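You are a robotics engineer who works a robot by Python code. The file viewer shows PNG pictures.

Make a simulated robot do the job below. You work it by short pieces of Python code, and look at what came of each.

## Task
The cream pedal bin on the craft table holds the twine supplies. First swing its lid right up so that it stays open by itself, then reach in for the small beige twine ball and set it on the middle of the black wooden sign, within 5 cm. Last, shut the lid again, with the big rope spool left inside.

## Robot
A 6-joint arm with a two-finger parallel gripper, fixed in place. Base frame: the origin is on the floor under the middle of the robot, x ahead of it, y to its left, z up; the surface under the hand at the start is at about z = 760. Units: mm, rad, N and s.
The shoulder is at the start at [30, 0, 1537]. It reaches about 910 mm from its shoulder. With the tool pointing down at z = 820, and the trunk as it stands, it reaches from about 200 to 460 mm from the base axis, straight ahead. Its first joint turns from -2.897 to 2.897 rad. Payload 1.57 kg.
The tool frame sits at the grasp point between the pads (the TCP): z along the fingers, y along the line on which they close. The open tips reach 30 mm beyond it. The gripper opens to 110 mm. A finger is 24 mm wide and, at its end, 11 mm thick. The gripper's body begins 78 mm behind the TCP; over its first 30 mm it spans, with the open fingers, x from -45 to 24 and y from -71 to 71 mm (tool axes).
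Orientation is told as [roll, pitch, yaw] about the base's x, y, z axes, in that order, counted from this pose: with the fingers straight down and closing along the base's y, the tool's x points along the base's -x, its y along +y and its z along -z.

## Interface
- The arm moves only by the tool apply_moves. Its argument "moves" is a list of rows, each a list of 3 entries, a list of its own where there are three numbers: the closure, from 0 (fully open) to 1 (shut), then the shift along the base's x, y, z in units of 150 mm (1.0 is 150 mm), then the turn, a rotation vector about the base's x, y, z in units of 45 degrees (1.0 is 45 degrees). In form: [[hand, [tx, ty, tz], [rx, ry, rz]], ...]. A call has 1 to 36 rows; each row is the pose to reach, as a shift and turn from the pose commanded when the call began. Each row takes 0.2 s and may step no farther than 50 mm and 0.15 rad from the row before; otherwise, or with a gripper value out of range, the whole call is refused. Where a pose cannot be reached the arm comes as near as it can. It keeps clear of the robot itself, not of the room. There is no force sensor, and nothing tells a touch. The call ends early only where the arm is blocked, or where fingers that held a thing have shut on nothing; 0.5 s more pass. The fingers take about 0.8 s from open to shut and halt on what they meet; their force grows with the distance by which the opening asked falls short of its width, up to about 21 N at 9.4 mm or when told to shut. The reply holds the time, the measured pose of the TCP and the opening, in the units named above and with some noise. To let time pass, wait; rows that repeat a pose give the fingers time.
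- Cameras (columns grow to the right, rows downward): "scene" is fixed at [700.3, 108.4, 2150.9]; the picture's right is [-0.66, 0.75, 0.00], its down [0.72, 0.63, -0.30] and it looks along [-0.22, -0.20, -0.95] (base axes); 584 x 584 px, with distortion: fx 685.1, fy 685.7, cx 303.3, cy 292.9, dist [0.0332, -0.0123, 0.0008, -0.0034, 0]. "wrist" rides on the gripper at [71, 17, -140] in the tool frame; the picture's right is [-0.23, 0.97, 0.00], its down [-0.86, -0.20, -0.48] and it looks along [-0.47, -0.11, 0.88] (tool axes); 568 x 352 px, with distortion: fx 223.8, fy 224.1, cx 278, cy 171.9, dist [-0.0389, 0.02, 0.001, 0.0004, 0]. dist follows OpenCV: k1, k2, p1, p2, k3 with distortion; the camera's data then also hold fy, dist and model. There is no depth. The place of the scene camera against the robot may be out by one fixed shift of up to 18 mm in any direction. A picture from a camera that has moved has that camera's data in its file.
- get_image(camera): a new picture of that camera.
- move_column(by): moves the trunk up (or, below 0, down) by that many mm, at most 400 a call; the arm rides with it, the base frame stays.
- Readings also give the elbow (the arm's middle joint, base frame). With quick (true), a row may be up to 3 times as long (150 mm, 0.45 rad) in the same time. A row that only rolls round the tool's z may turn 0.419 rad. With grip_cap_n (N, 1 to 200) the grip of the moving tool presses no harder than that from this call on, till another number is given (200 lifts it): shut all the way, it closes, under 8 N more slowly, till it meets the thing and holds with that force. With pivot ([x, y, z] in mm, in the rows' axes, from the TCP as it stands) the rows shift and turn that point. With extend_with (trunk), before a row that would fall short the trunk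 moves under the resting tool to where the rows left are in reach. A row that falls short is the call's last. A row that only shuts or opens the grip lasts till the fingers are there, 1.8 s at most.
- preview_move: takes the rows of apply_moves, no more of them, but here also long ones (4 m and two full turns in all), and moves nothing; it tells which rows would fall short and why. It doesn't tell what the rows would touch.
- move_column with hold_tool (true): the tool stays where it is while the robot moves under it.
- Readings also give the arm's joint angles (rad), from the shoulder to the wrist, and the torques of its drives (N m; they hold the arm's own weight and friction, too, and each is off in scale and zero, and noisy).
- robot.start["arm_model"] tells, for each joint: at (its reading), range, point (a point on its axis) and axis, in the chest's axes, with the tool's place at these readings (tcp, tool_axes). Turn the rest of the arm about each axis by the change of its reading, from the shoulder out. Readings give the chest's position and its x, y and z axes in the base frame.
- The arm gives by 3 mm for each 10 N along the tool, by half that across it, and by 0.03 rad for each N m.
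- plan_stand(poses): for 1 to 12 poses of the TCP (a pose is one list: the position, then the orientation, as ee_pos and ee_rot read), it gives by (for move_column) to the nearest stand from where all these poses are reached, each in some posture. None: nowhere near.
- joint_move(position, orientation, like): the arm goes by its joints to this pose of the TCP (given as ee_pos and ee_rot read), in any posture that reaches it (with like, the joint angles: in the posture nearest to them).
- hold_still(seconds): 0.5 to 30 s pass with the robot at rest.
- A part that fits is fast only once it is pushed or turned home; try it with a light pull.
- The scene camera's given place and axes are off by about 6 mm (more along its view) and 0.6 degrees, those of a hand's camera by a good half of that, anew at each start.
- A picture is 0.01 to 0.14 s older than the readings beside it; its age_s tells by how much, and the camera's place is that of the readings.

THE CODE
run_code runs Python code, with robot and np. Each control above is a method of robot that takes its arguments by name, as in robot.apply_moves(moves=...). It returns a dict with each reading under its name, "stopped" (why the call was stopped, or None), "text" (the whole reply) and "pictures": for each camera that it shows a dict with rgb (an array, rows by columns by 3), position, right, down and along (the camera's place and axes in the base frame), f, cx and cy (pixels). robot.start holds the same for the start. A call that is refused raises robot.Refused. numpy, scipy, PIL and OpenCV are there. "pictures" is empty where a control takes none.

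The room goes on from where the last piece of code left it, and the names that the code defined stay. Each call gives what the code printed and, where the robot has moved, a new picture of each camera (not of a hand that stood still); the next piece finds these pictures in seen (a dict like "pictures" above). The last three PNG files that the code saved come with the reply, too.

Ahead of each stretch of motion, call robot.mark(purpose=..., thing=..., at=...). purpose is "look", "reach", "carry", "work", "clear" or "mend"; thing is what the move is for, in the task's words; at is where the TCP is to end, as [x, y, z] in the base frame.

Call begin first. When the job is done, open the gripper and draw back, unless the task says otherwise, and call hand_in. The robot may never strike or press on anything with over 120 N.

Request:
begin()

```text
The code runs in /workdir/runs/start0.
time: 0.0
ee_pos: [435.7, 97.9, 1527.7]
ee_rot: [0.0, 0.001, 0.001]
finger_gap: 109.9
joint angles: [-0.237, 0.223, 0.0, 1.756, -0.389, 1.374, -0.152]
joint torques: [0.17, -10.05, 0.24, -3.83, -0.15, -0.07, 0.08]
elbow: [139.9, 27.6, 1864.3]
trunk travel left (down, up): [-530.0, 60.0]
chest position: [0.4, 0.5, 1536.5]
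chest axes: [[1.0, -0.0002, 0.0], [0.0002, 1.0, 0.0], [0.0, 0.0, 1.0]]
at 0 s; pictures: scene, wrist
```

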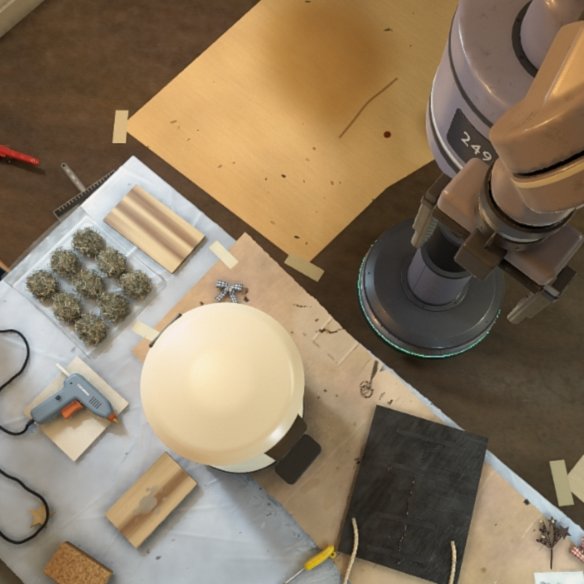

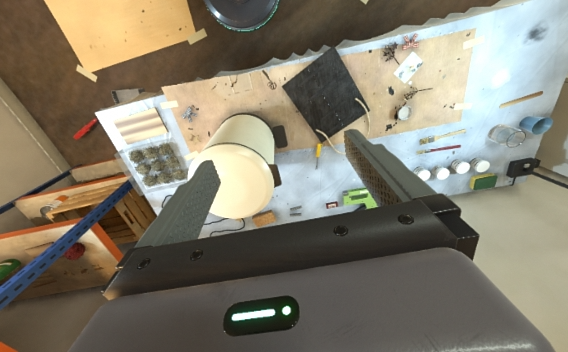

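```python
from PIL import Image
import cv2, json
s=robot.start
print({k:v for k,v in s.items() if k!='pictures'})
for n,p in s['pictures'].items():
    print(n,{k:v for k,v in p.items() if k!='rgb'})
P0=s['pictures']
Image.fromarray(P0['scene']['rgb']).resize((1168,1168),Image.LANCZOS).save('a.png')
Image.fromarray(P0['wrist']['rgb']).resize((1704,1056),Image.LANCZOS).save('b.png')
```

```text
{'stopped': None, 'text': 'time: 0.0\nee_pos: [435.7, 97.9, 1527.7]\nee_rot: [0.0, 0.001, 0.001]\nfinger_gap: 109.9\njoint angles: [-0.237, 0.223, 0.0, 1.756, -0.389, 1.374, -0.152]\njoint torques: [0.17, -10.05, 0.24, -3.83, -0.15, -0.07, 0.08]\nelbow: [139.9, 27.6, 1864.3]\ntrunk travel left (down, up): [-530.0, 60.0]\nchest position: [0.4, 0.5, 1536.5]\nchest axes: [[1.0, -0.0002, 0.0], [0.0002, 1.0, 0.0], [0.0, 0.0, 1.0]]', 'time': 0.0, 'ee_pos': [435.7, 97.9, 1527.7], 'ee_rot': [0.0, 0.001, 0.001], 'finger_gap': 109.9, 'joint angles': [-0.237, 0.223, 0.0, 1.756, -0.389, 1.374, -0.152], 'joint torques': [0.17, -10.05, 0.24, -3.83, -0.15, -0.07, 0.08], 'elbow': [139.9, 27.6, 1864.3], 'trunk travel left (down, up)': [-530.0, 60.0], 'chest position': [0.4, 0.5, 1536.5], 'chest axes': [[1.0, -0.0002, 0.0], [0.0002, 1.0, 0.0], [0.0, 0.0, 1.0]], 'arm_model': {'at': [-0.23771, 0.22427, 0.0, 1.75528, -0.38851, 1.37357, -0.15184], 'range': [[-2.86234, 2.86234], [-1.46608, 2.05949], [0.0, 0.0], [0.03491, 2.56563], [-2.86234, 2.86234], [-2.86234, 2.86234], [-3.00197, 3.00197]], 'point': [[30.0, 0.0, -161.9], [30.0, 0.0, 0.0], [52.3, 5.4, 100.4], [138.8, 26.4, 326.5], [243.3, 51.7, 319.7], [435.4, 98.2, 234.1], [435.4, 98.3, 164.1]], 'axis': [[0.0, 0.0, -1.0], [-0.2355, 0.9719, 0.0], [0.0, 0.0, 0.0], [-0.2355, 0.9719, 0.0], [0.8918, 0.2161, -0.3974], [0.1306, 0.8562, -0.4998], [-0.0005, 0.0005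, -1.0]], 'slides': [False, False, False, False, False, False, False], 'tcp': [435.3, 98.4, -8.9], 'tool_axes': [[-1.0, -0.0002, 0.0005], [-0.0002, 1.0, 0.0005], [-0.0005, 0.0005, -1.0]]}}
scene {'position': array([ 700.3,  108.4, 2150.9]), 'right': array([-0.6568,  0.7541,  0.    ]), 'down': array([ 0.72  ,  0.6271, -0.2972]), 'along': array([-0.2241, -0.1952, -0.9548]), 'f': 685.1, 'cx': 303.3, 'cy': 292.9, 'fy': 685.7, 'dist': array([ 0.0332, -0.0123,  0.0008, -0.0034,  0.    ]), 'model': 'radial', 'age_s': 0.021}
wrist {'position': array([ 363.9,  115.1, 1667.6]), 'right': array([2.273e-01, 9.738e-01, 5.000e-04]), 'down': array([ 0.8548, -0.1999,  0.4789]), 'along': array([ 0.4665, -0.1085, -0.8778]), 'f': 223.8, 'cx': 278.0, 'cy': 171.9, 'fy': 224.1, 'dist': array([-0.0389,  0.02  ,  0.001 ,  0.0004,  0.    ]), 'model': 'radial', 'age_s': 0.032}
at 0 s; pictures: a.png, b.png
```

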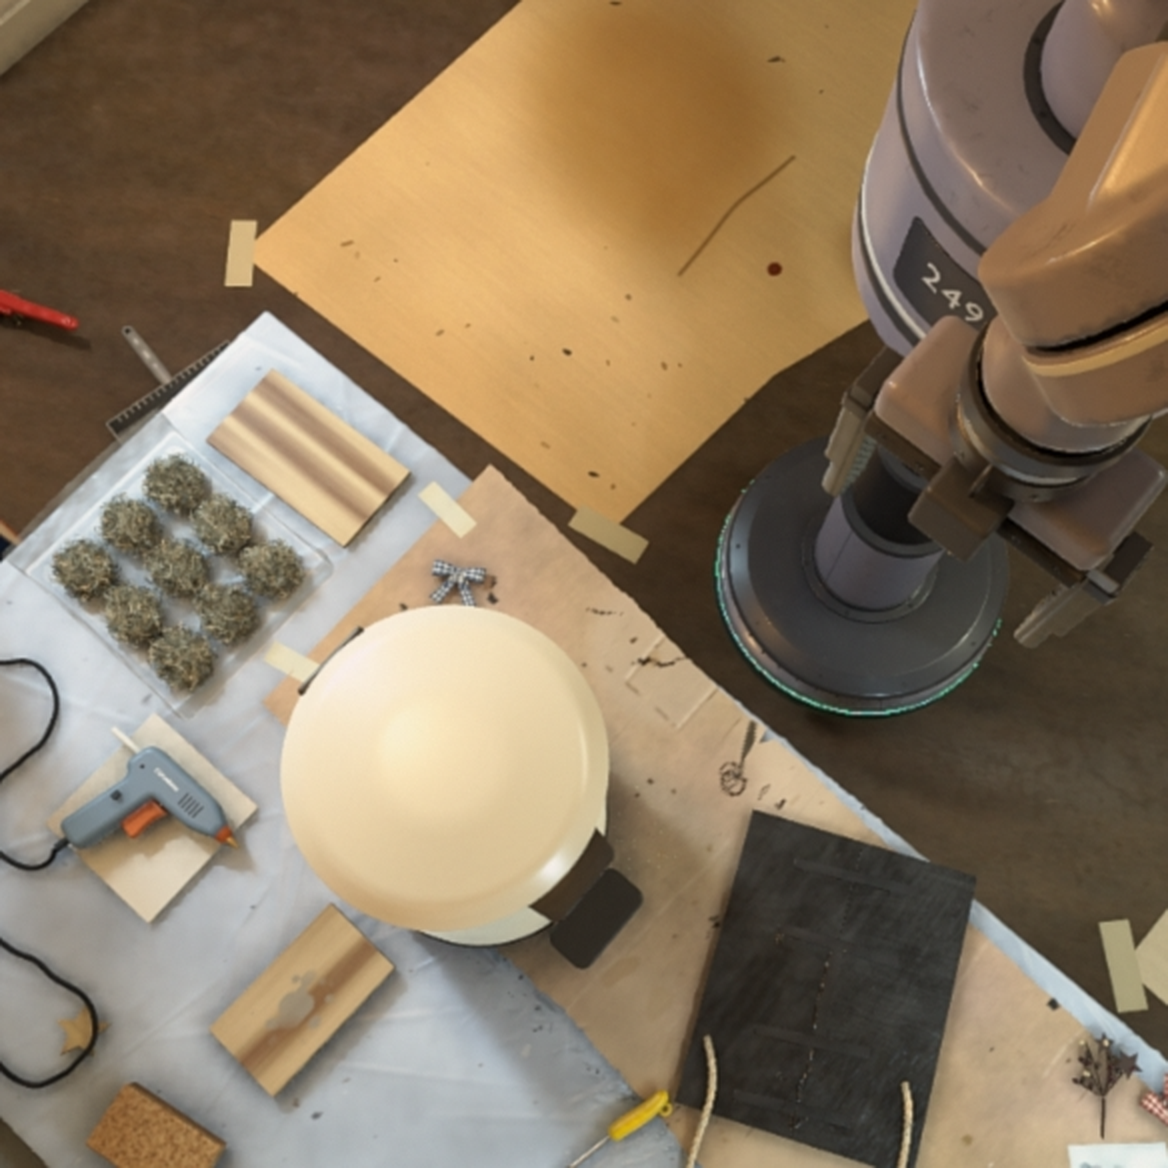

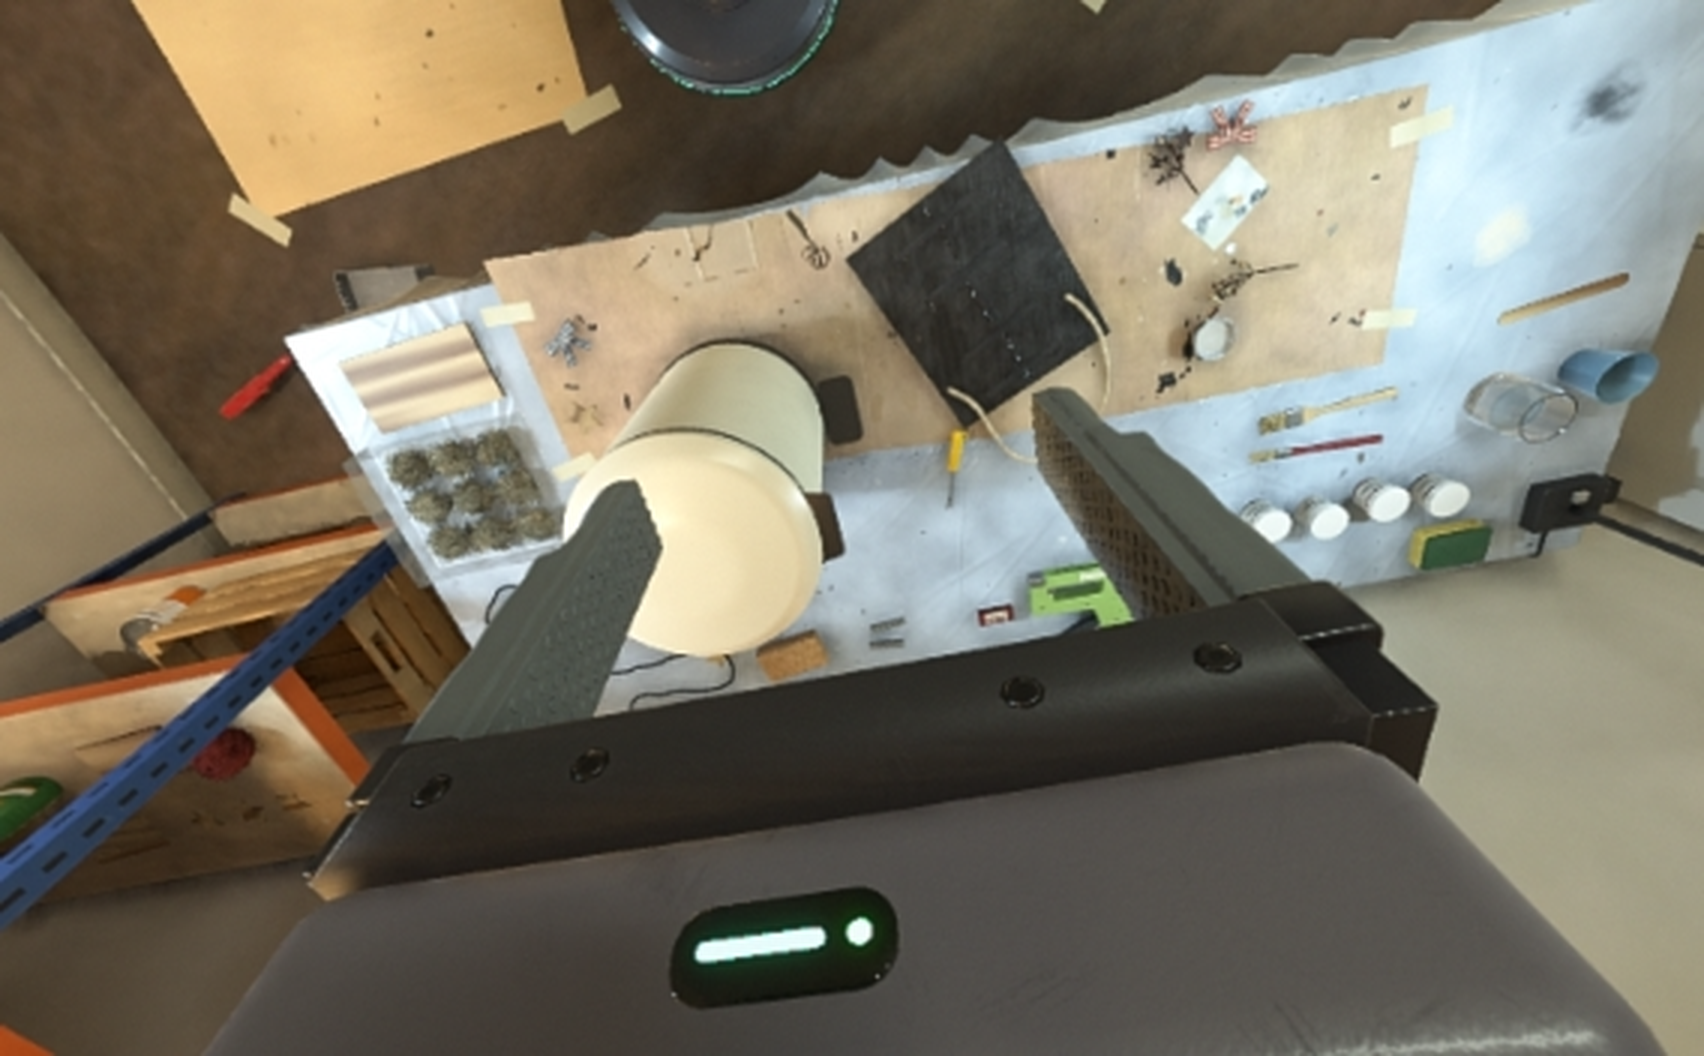

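```python
from scipy.spatial.transform import Rotation as Rot
from scipy.optimize import least_squares
np.set_printoptions(precision=3,suppress=True,linewidth=160)
def Kof(p): return np.array([[p['f'],0,p['cx']],[0,p['fy'],p['cy']],[0,0,1.]])
def Rof(p): return np.array([p['right'],p['down'],p['along']])
def ray(p,uv):
    x=cv2.undistortPoints(np.array([[uv]],float),Kof(p),np.array(p['dist'],float))[0,0]
    d=Rof(p).T@np.array([x[0],x[1],1]); return np.array(p['position'],float),d/np.linalg.norm(d)
def onz(p,uv,z):
    o,d=ray(p,uv); return o+d*(z-o[2])/d[2]
def proj(p,X):
    X=np.atleast_2d(np.array(X,float)); c=(X-p['position'])@Rof(p).T
    return cv2.projectPoints(c,np.zeros(3),np.zeros(3),Kof(p),np.array(p['dist'],float))[0][:,0]
def tri(*obs):
    A=np.zeros((3,3));b=np.zeros(3);rs=[]
    for p,uv in obs:
        o,d=ray(p,uv);M=np.eye(3)-np.outer(d,d);A+=M;b+=M@o;rs.append((o,M))
    X=np.linalg.solve(A,b); return X,[round(float(np.linalg.norm(M@(X-o))),1) for o,M in rs]
def crop(p,box,k,name,pts=None,grid=10,gain=1.0,lines=None):
    x0,y0,x1,y1=box
    rgb=p['rgb'] if isinstance(p,dict) else p
    a=rgb[y0:y1,x0:x1]
    if gain!=1: a=(255*(a/255.)**(1/gain)).astype(np.uint8)
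    im=cv2.resize(a,None,fx=k,fy=k,interpolation=cv2.INTER_CUBIC)
    f=lambda u,v:(int(round((u-x0+.5)*k-.5)),int(round((v-y0+.5)*k-.5)))
    if grid:
        for u in range((x0//grid+1)*grid,x1,grid):
            X=f(u,0)[0];cv2.line(im,(X,0),(X,8),(255,255,0),1);cv2.putText(im,str(u),(X-12,20),0,.35,(255,0,0),1)
            for v in range((y0//grid+1)*grid,y1,grid): cv2.circle(im,f(u,v),1,(0,255,255),-1)
        for v in range((y0//grid+1)*grid,y1,grid):
            Y=f(0,v)[1];cv2.line(im,(0,Y),(8,Y),(255,255,0),1);cv2.putText(im,str(v),(10,Y+4),0,.35,(255,0,0),1)
    if pts is not None:
        for u,v in pts:
            if abs(u)<5000 and abs(v)<5000: cv2.circle(im,f(u,v),2,(255,0,0),-1)
    Image.fromarray(im).save(name)
crop(P0['scene'],(130,285,335,495),6,'a.png')
crop(P0['wrist'],(180,100,310,230),9,'b.png')
crop(P0['scene'],(250,400,330,495),12,'c.png',gain=1.6)
```

```text
at 0 s; pictures: a.png, b.png, c.png
```

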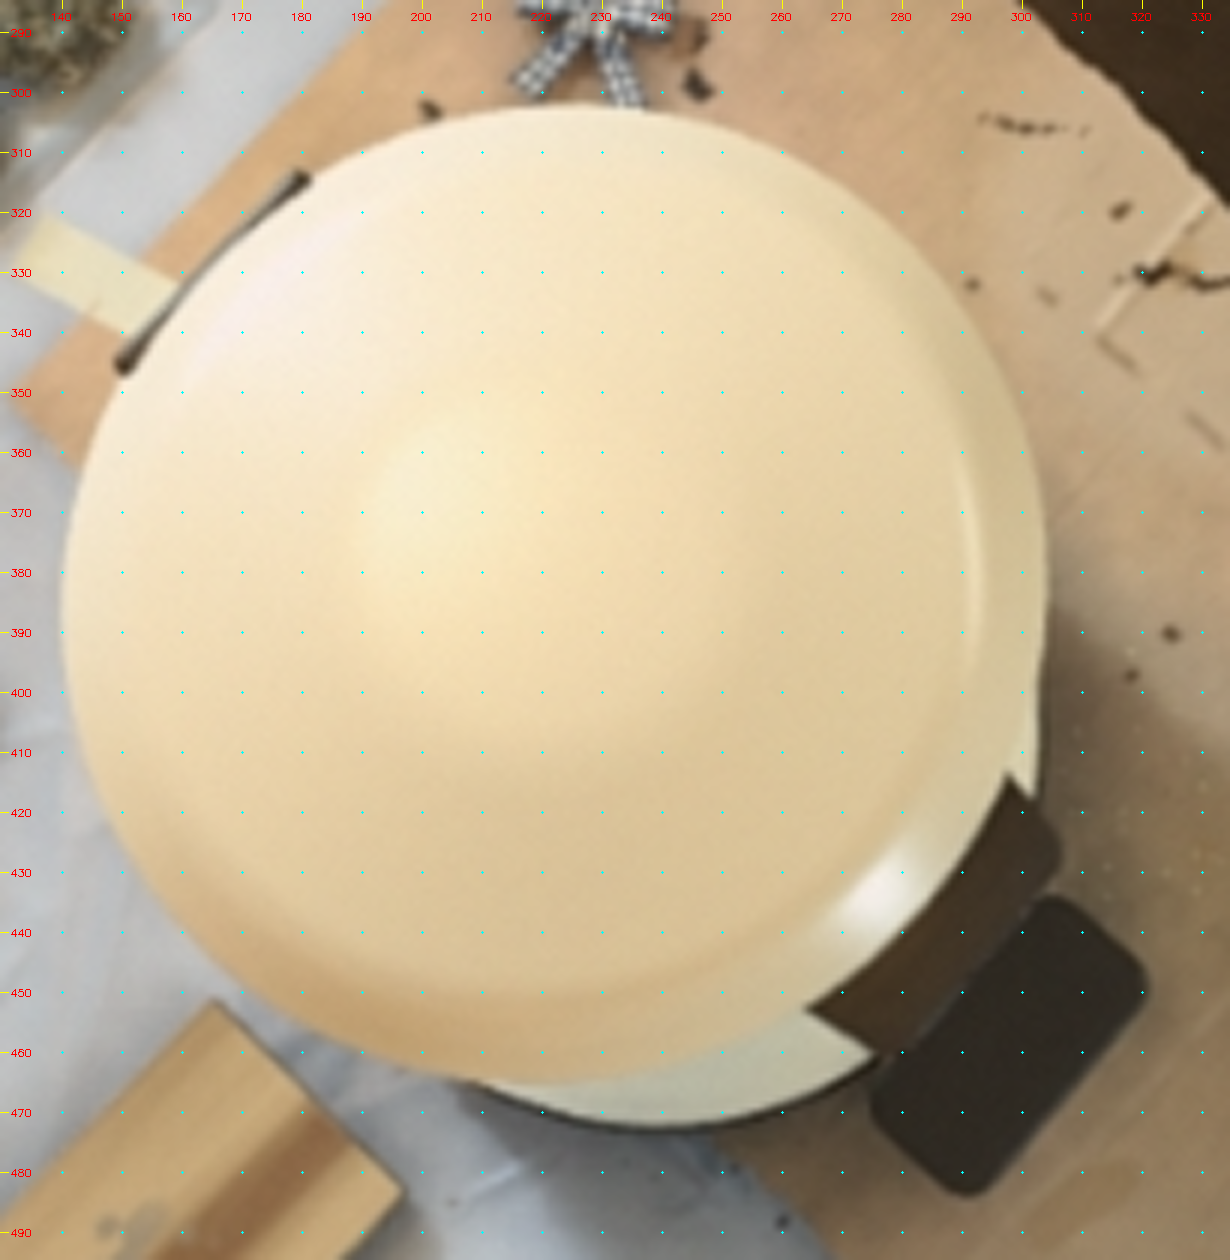

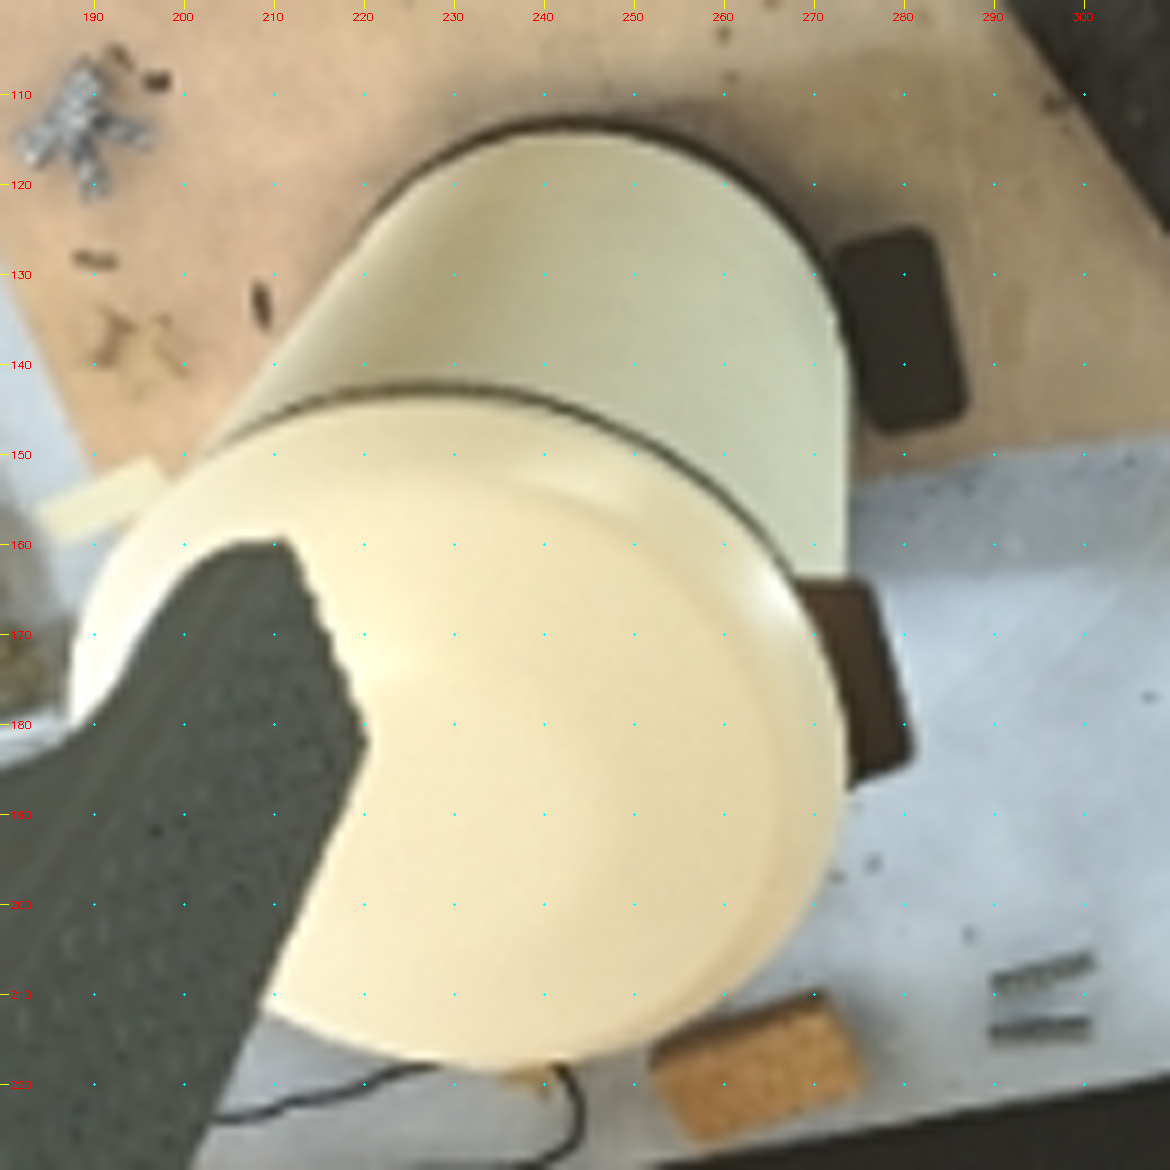

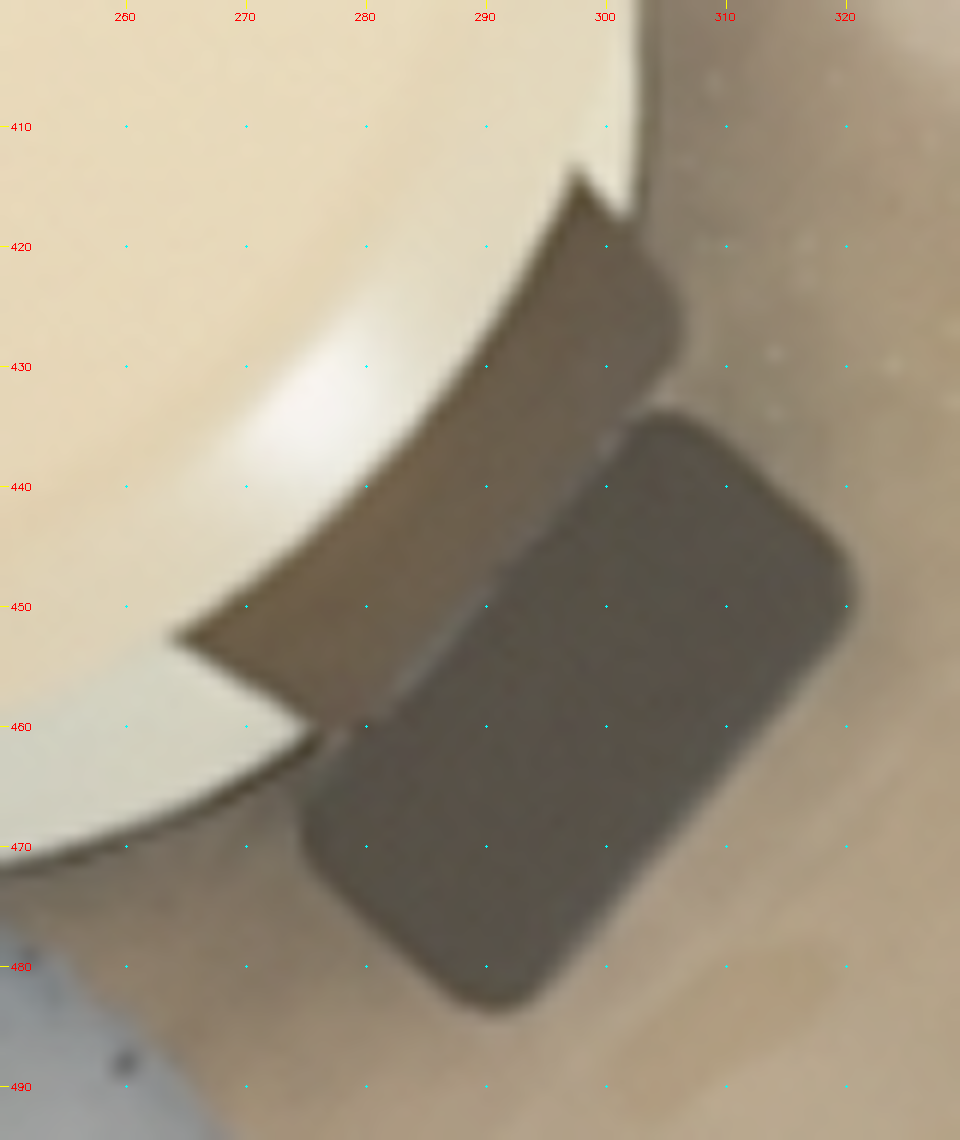

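```python
S,W=P0['scene'],P0['wrist']
print('tab root near',tri((S,(297.5,413)),(W,(267.3,163.7))))
print('tab root far',tri((S,(263.5,452.5)),(W,(273.7,187.5))))
print('tab tip near',tri((S,(307.5,426)),(W,(276.3,163.8))))
print('tab tip far',tri((S,(279,462)),(W,(281.6,184.3))))
print('pedal near',tri((S,(323,448.5)),(W,(282.8,124))))
print('pedal far',tri((S,(291.5,486.5)),(W,(287.8,146))))
print('sign c1',tri((S,(376.5,405)),(W,(282.3,86.3))))
print('sign c2',tri((S,(487.5,438.5)),(W,(333.5,46.3))))
print('bow',tri((S,(229.5,288)),(W,(188.3,113))))
print('paper corner',tri((S,(245,232)),(W,(161,86.5))))
print('table corner',tri((S,(132.5,155.5)),(W,(95,112.5))))
print('screwdriver',tri((S,(320,557.5)),(W,(318.5,150))))
crop(S,(320,385,510,584),6,'a.png',gain=1.5)
crop(W,(270,35,390,170),8,'b.png',gain=1.5)
```

```text
tab root near (array([ 608.962,   23.305, 1149.459]), [6.3, 6.3])
tab root far (array([ 682.379,   23.109, 1151.452]), [5.7, 5.7])
tab tip near (array([ 613.418,   46.429, 1152.123]), [6.1, 6.1])
tab tip far (array([ 677.438,   47.42 , 1151.41 ]), [4.7, 4.7])
pedal near (array([599.811,  73.658, 864.691]), [4.8, 4.8])
pedal far (array([687.62 ,  73.978, 867.254]), [4.5, 4.5])
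sign c1 (array([472.464,  98.988, 857.217]), [6.3, 6.3])
sign c2 (array([390.169, 284.707, 880.331]), [1.3, 1.3])
bow (array([ 484.145, -273.041,  822.861]), [10.6, 10.6])
paper corner (array([ 370.82 , -337.703,  808.11 ]), [10.4, 10.4])
table corner (array([ 396.345, -655.006,  785.363]), [11.5, 11.5])
screwdriver (array([744.227, 190.391, 838.594]), [3.2, 3.2])
at 0 s; pictures: a.png, b.png
```

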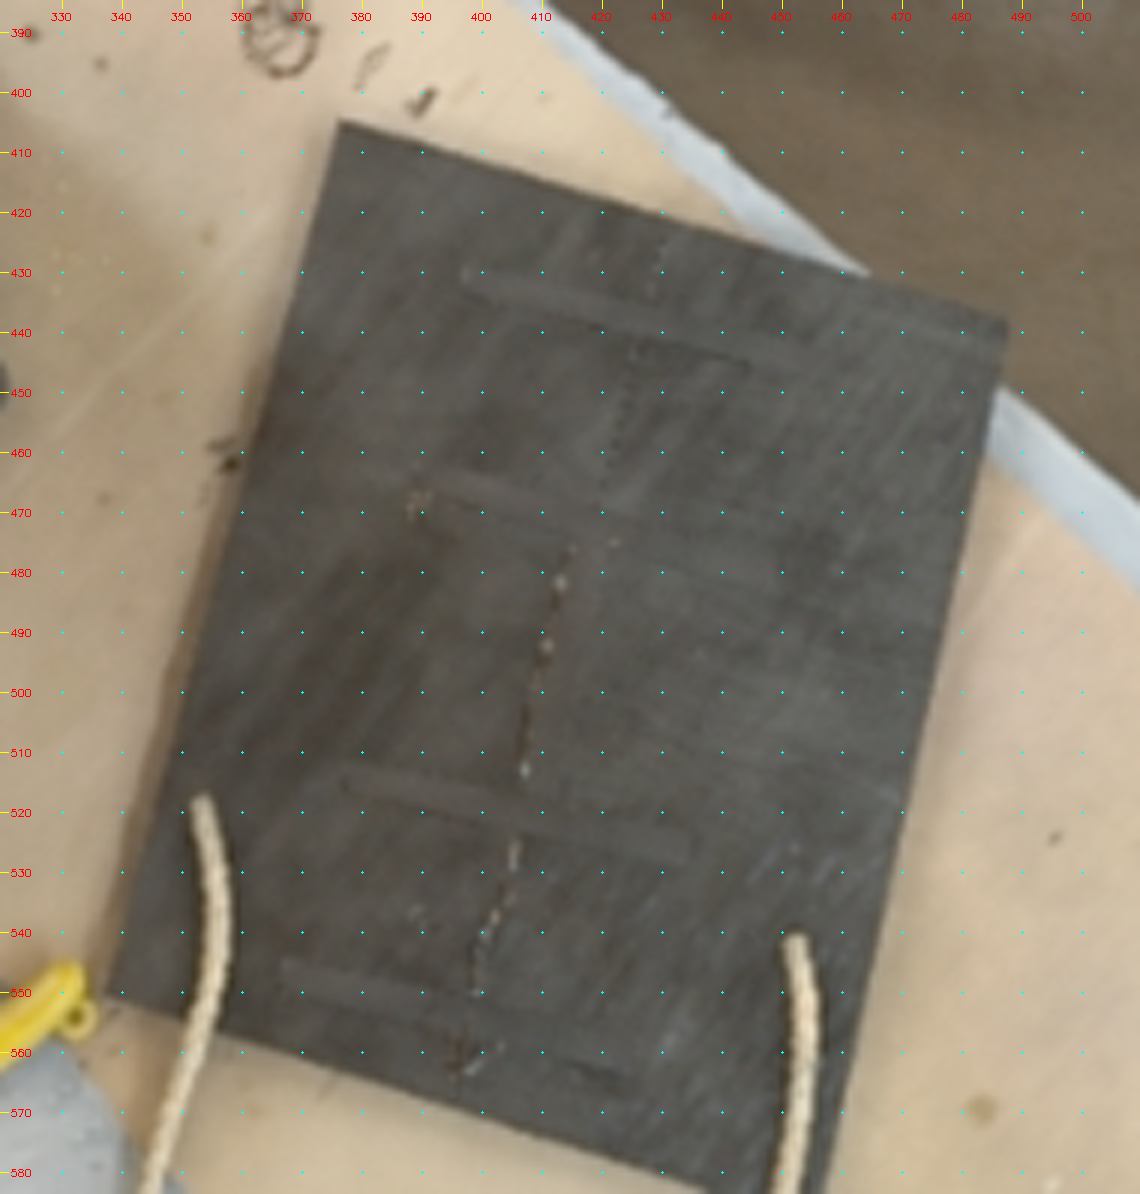

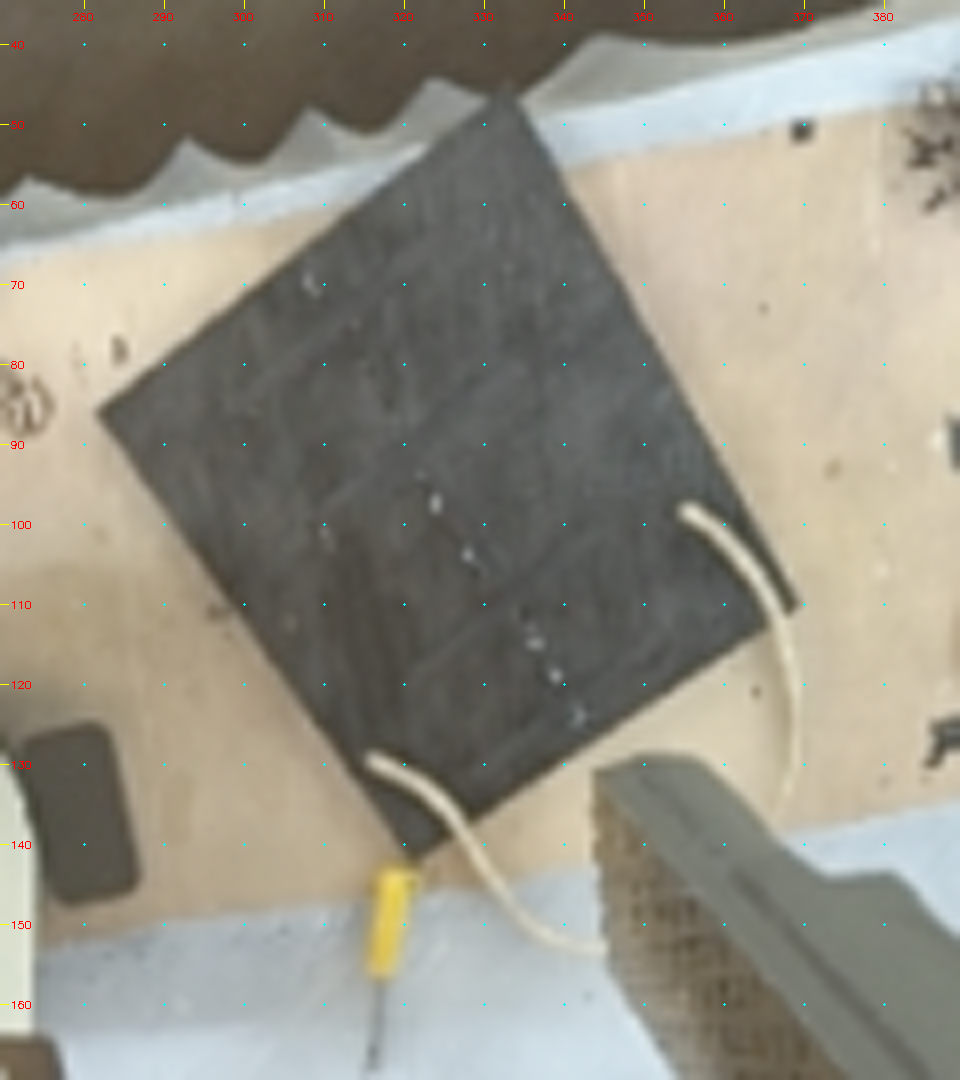

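```python
def ortho(p,z,xr,yr,res):
    xs=np.arange(xr[0],xr[1],res);ys=np.arange(yr[0],yr[1],res)
    X,Y=np.meshgrid(xs,ys,indexing='ij')
    uv=proj(p,np.c_[X.ravel(),Y.ravel(),np.full(X.size,z)]).reshape(*X.shape,2).astype(np.float32)
    return cv2.remap(p['rgb'],uv[...,0],uv[...,1],cv2.INTER_CUBIC)
a=ortho(S,760,(300,1050),(-750,750),1);b=ortho(W,760,(300,1050),(-750,750),1)
Image.fromarray(np.vstack([a,b])).save('a.png')
a=ortho(S,0,(-800,700),(-1700,1000),2);b=ortho(W,0,(-800,700),(-1700,1000),2)
Image.fromarray(np.vstack([a,b])).save('b.png')
crop(S,(400,140,584,340),6,'c.png',gain=1.5)
```

```text
at 0 s; pictures: a.png, b.png, c.png
```

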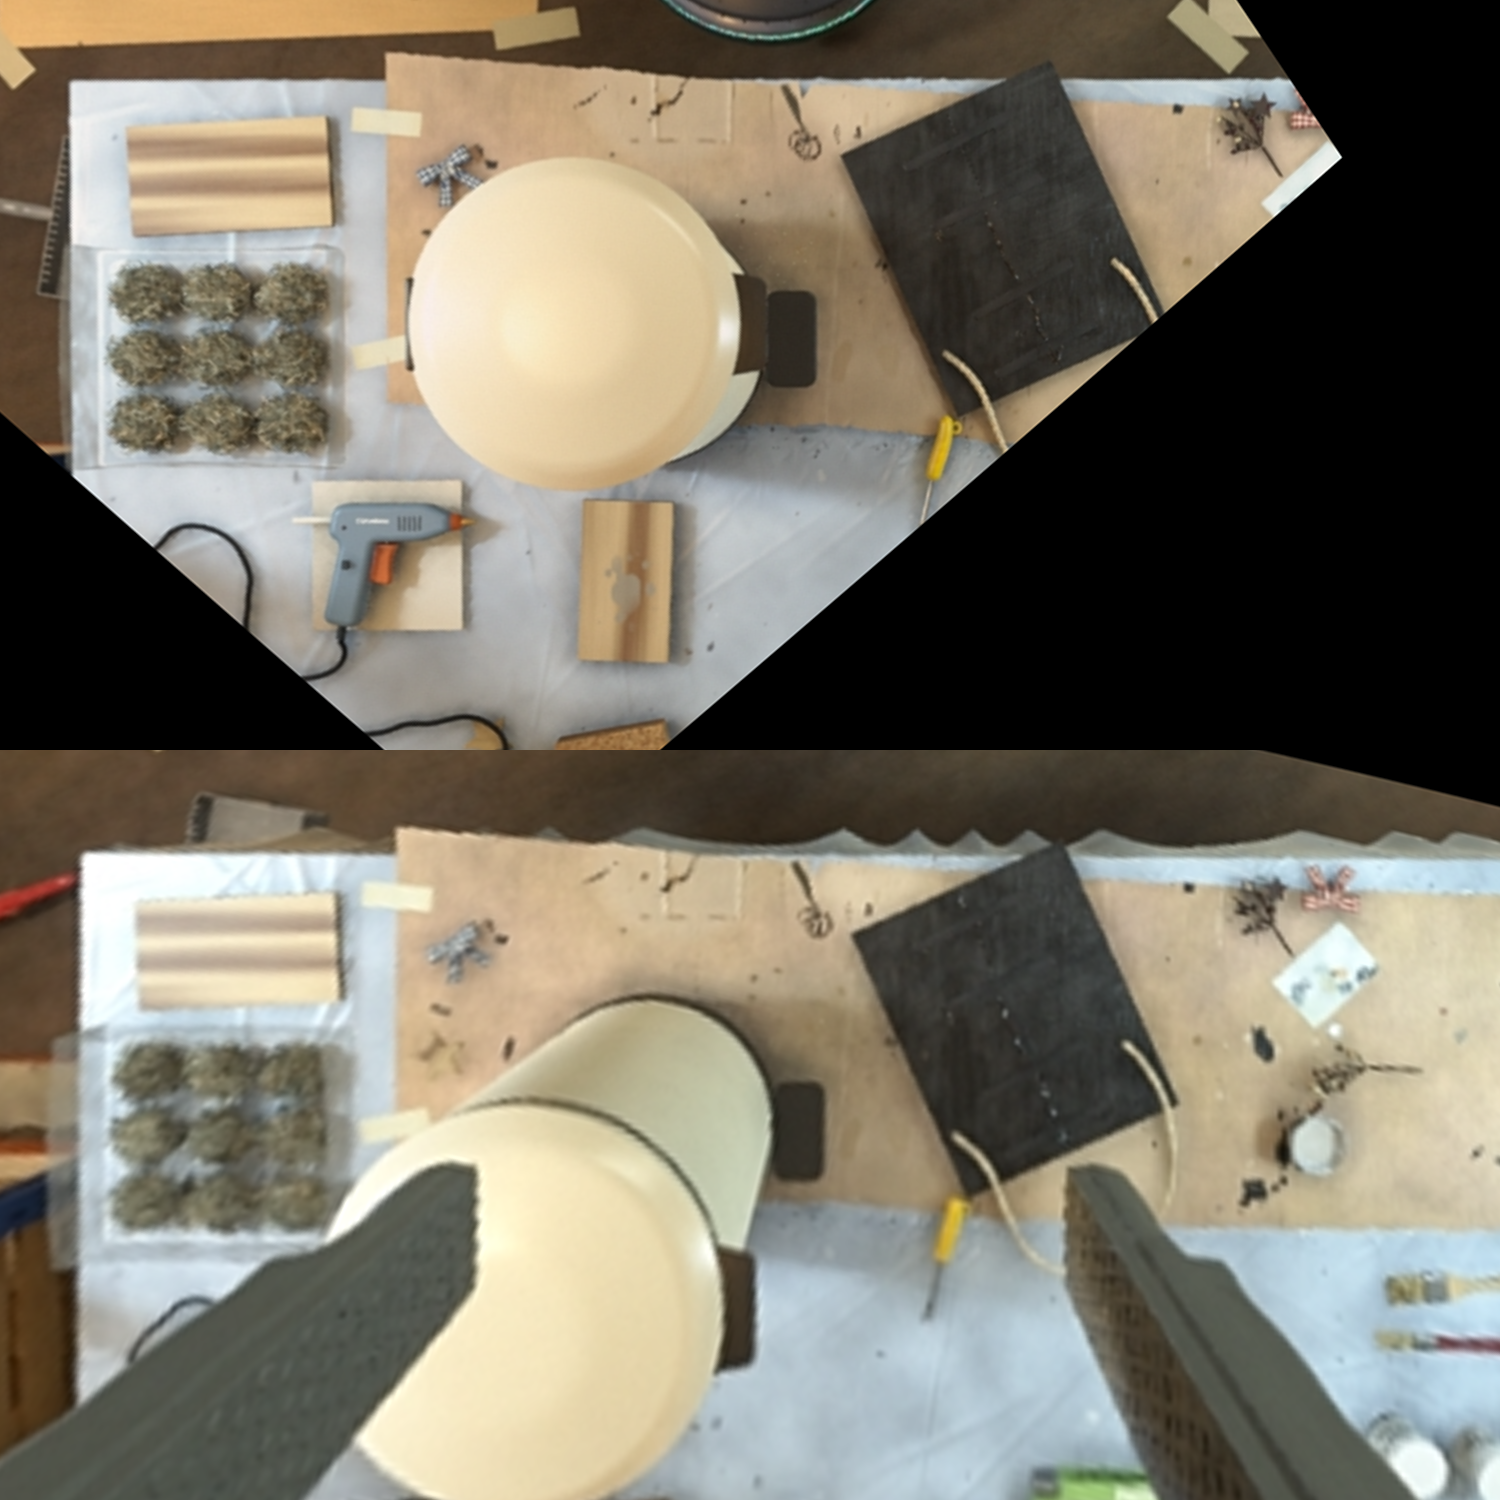

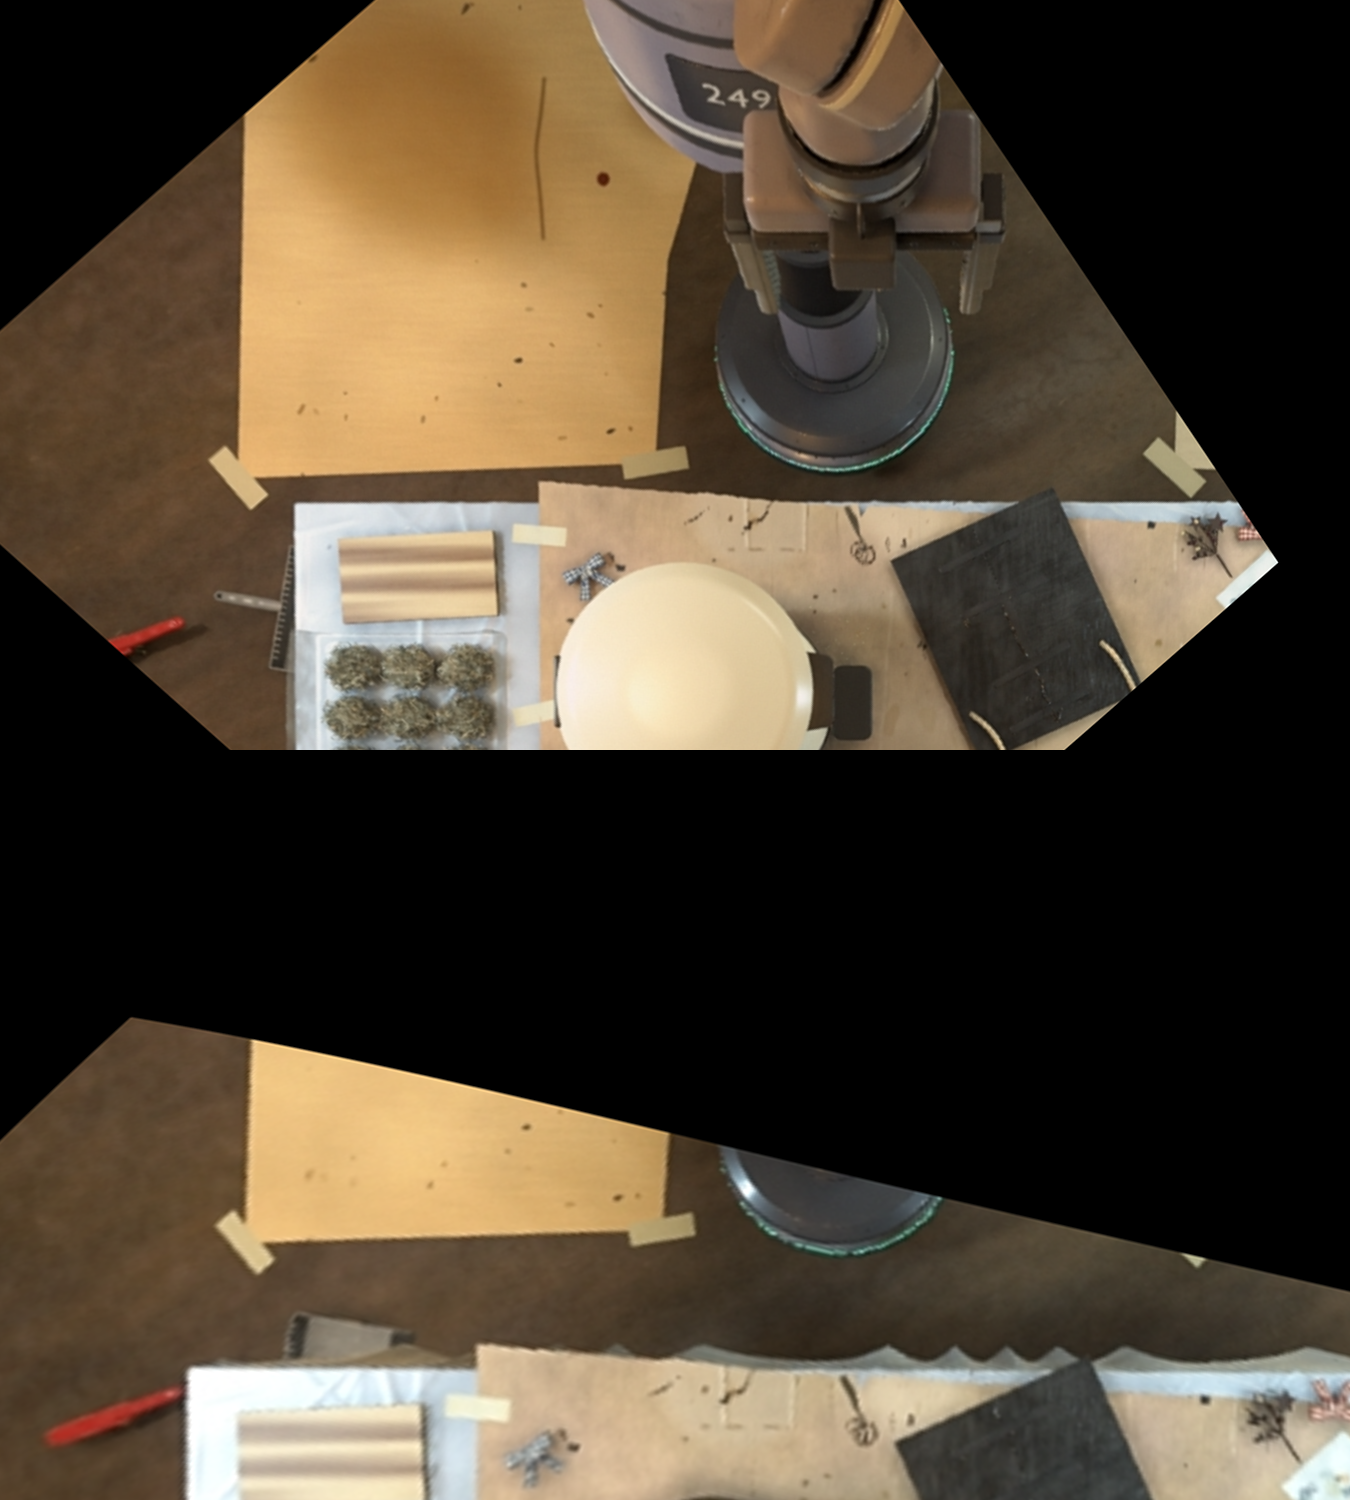

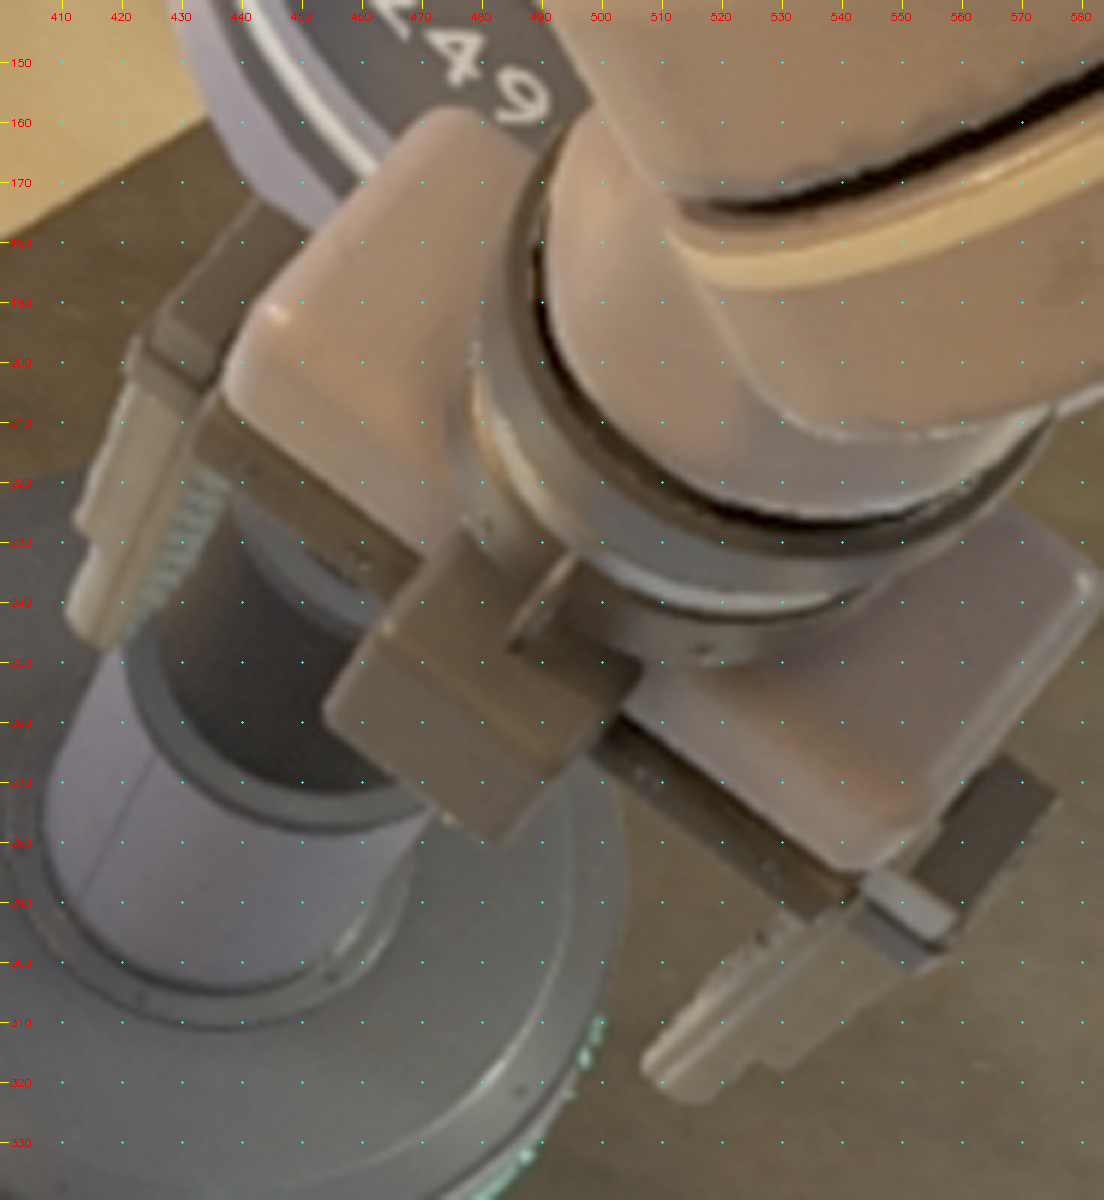

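```python
def gray(a):
    g=cv2.cvtColor(a,cv2.COLOR_RGB2GRAY).astype(np.float32); return g
def match(pa,pb,z,xy,half,srch,res,blur=2,guess=(0,0)):
    x,y=xy
    A=ortho(pa,z,(x-half,x+half),(y-half,y+half),res)
    B=ortho(pb,z,(x+guess[0]-half-srch,x+guess[0]+half+srch),(y+guess[1]-half-srch,y+guess[1]+half+srch),res)
    A=cv2.GaussianBlur(gray(A),(0,0),blur);B=cv2.GaussianBlur(gray(B),(0,0),1)
    r=cv2.matchTemplate(B,A,cv2.TM_CCOEFF_NORMED);_,m,_,(j,i)=cv2.minMaxLoc(r)
    di=dj=0
    if 0<i<r.shape[0]-1: di=.5*(r[i-1,j]-r[i+1,j])/(r[i-1,j]-2*r[i,j]+r[i+1,j])
    if 0<j<r.shape[1]-1: dj=.5*(r[i,j-1]-r[i,j+1])/(r[i,j-1]-2*r[i,j]+r[i,j+1])
    d=np.array([(i+di)*res-srch+guess[0],(j+dj)*res-srch+guess[1]])
    return proj(pa,[x,y,z])[0],proj(pb,[x+d[0],y+d[1],z])[0],d,m
tabm=[];flm=[]
for (c,r) in [(386,122),(590,100),(668,105),(803,143),(1178,110),(375,355),(745,212),(680,138),(855,130),(88,98)]:
    m=match(S,W,760,(300+r,c-750),22,15,1,guess=(25,10));print(c,r,m[2],m[3])
    if m[3]>.8: tabm.append(m[:2])
for (c,r) in [(238,478),(655,462),(518,360),(612,431),(423,419),(302,409)]:
    m=match(S,W,0,(-800+2*r,2*c-1700),44,30,2,guess=(32,14));print(c,r,m[2],m[3])
    if m[3]>.75: flm.append(m[:2])
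tcp=np.array(s['ee_pos'])
print(proj(S,[tcp+[0,-60.5,-30],tcp+[0,60.5,-30]]))
print(proj(W,[tcp+[-12,-55,-30],tcp+[12,-55,-30],tcp+[-12,55,-30],tcp+[12,55,-30]]))
pts=[tcp+[a,b,-30] for a in(-12,12) for b in(-66,-55,55,66)]
crop(S,(400,190,584,340),7,'a.png',gain=1.5,pts=proj(S,pts))
crop(W,(150,110,450,260),5,'b.png',gain=1.5,pts=proj(W,pts))
```

```text
386 122 [25.066 16.229] 0.9766121506690979
590 100 [25.828 10.607] 0.9664869904518127
668 105 [26.658 10.024] 0.980259120464325
803 143 [26.776 10.941] 0.9367398023605347
1178 110 [28.738 10.948] 0.9907076954841614
375 355 [23.702  4.497] 0.7252088189125061
745 212 [26.811  9.9  ] 0.9856008291244507
680 138 [26.685 10.587] 0.9476723074913025
855 130 [28.901 10.942] 0.9780406355857849
88 98 [21.542 11.873] 0.9920423626899719
238 478 [29.448 14.522] 0.9967802166938782
655 462 [34.09  14.268] 0.9962179660797119
518 360 [33.789 15.693] 0.9838686585426331
612 431 [33.557 14.19 ] 0.9803858399391174
423 419 [32.013 14.508] 0.9785153865814209
302 409 [30.388 15.757] 0.9771082997322083
[[421.425 252.674]
 [518.548 328.621]]
[[209.533 152.831]
 [219.559 177.273]
 [342.803 123.185]
 [345.55  150.957]]
at 0 s; pictures: a.png, b.png
```

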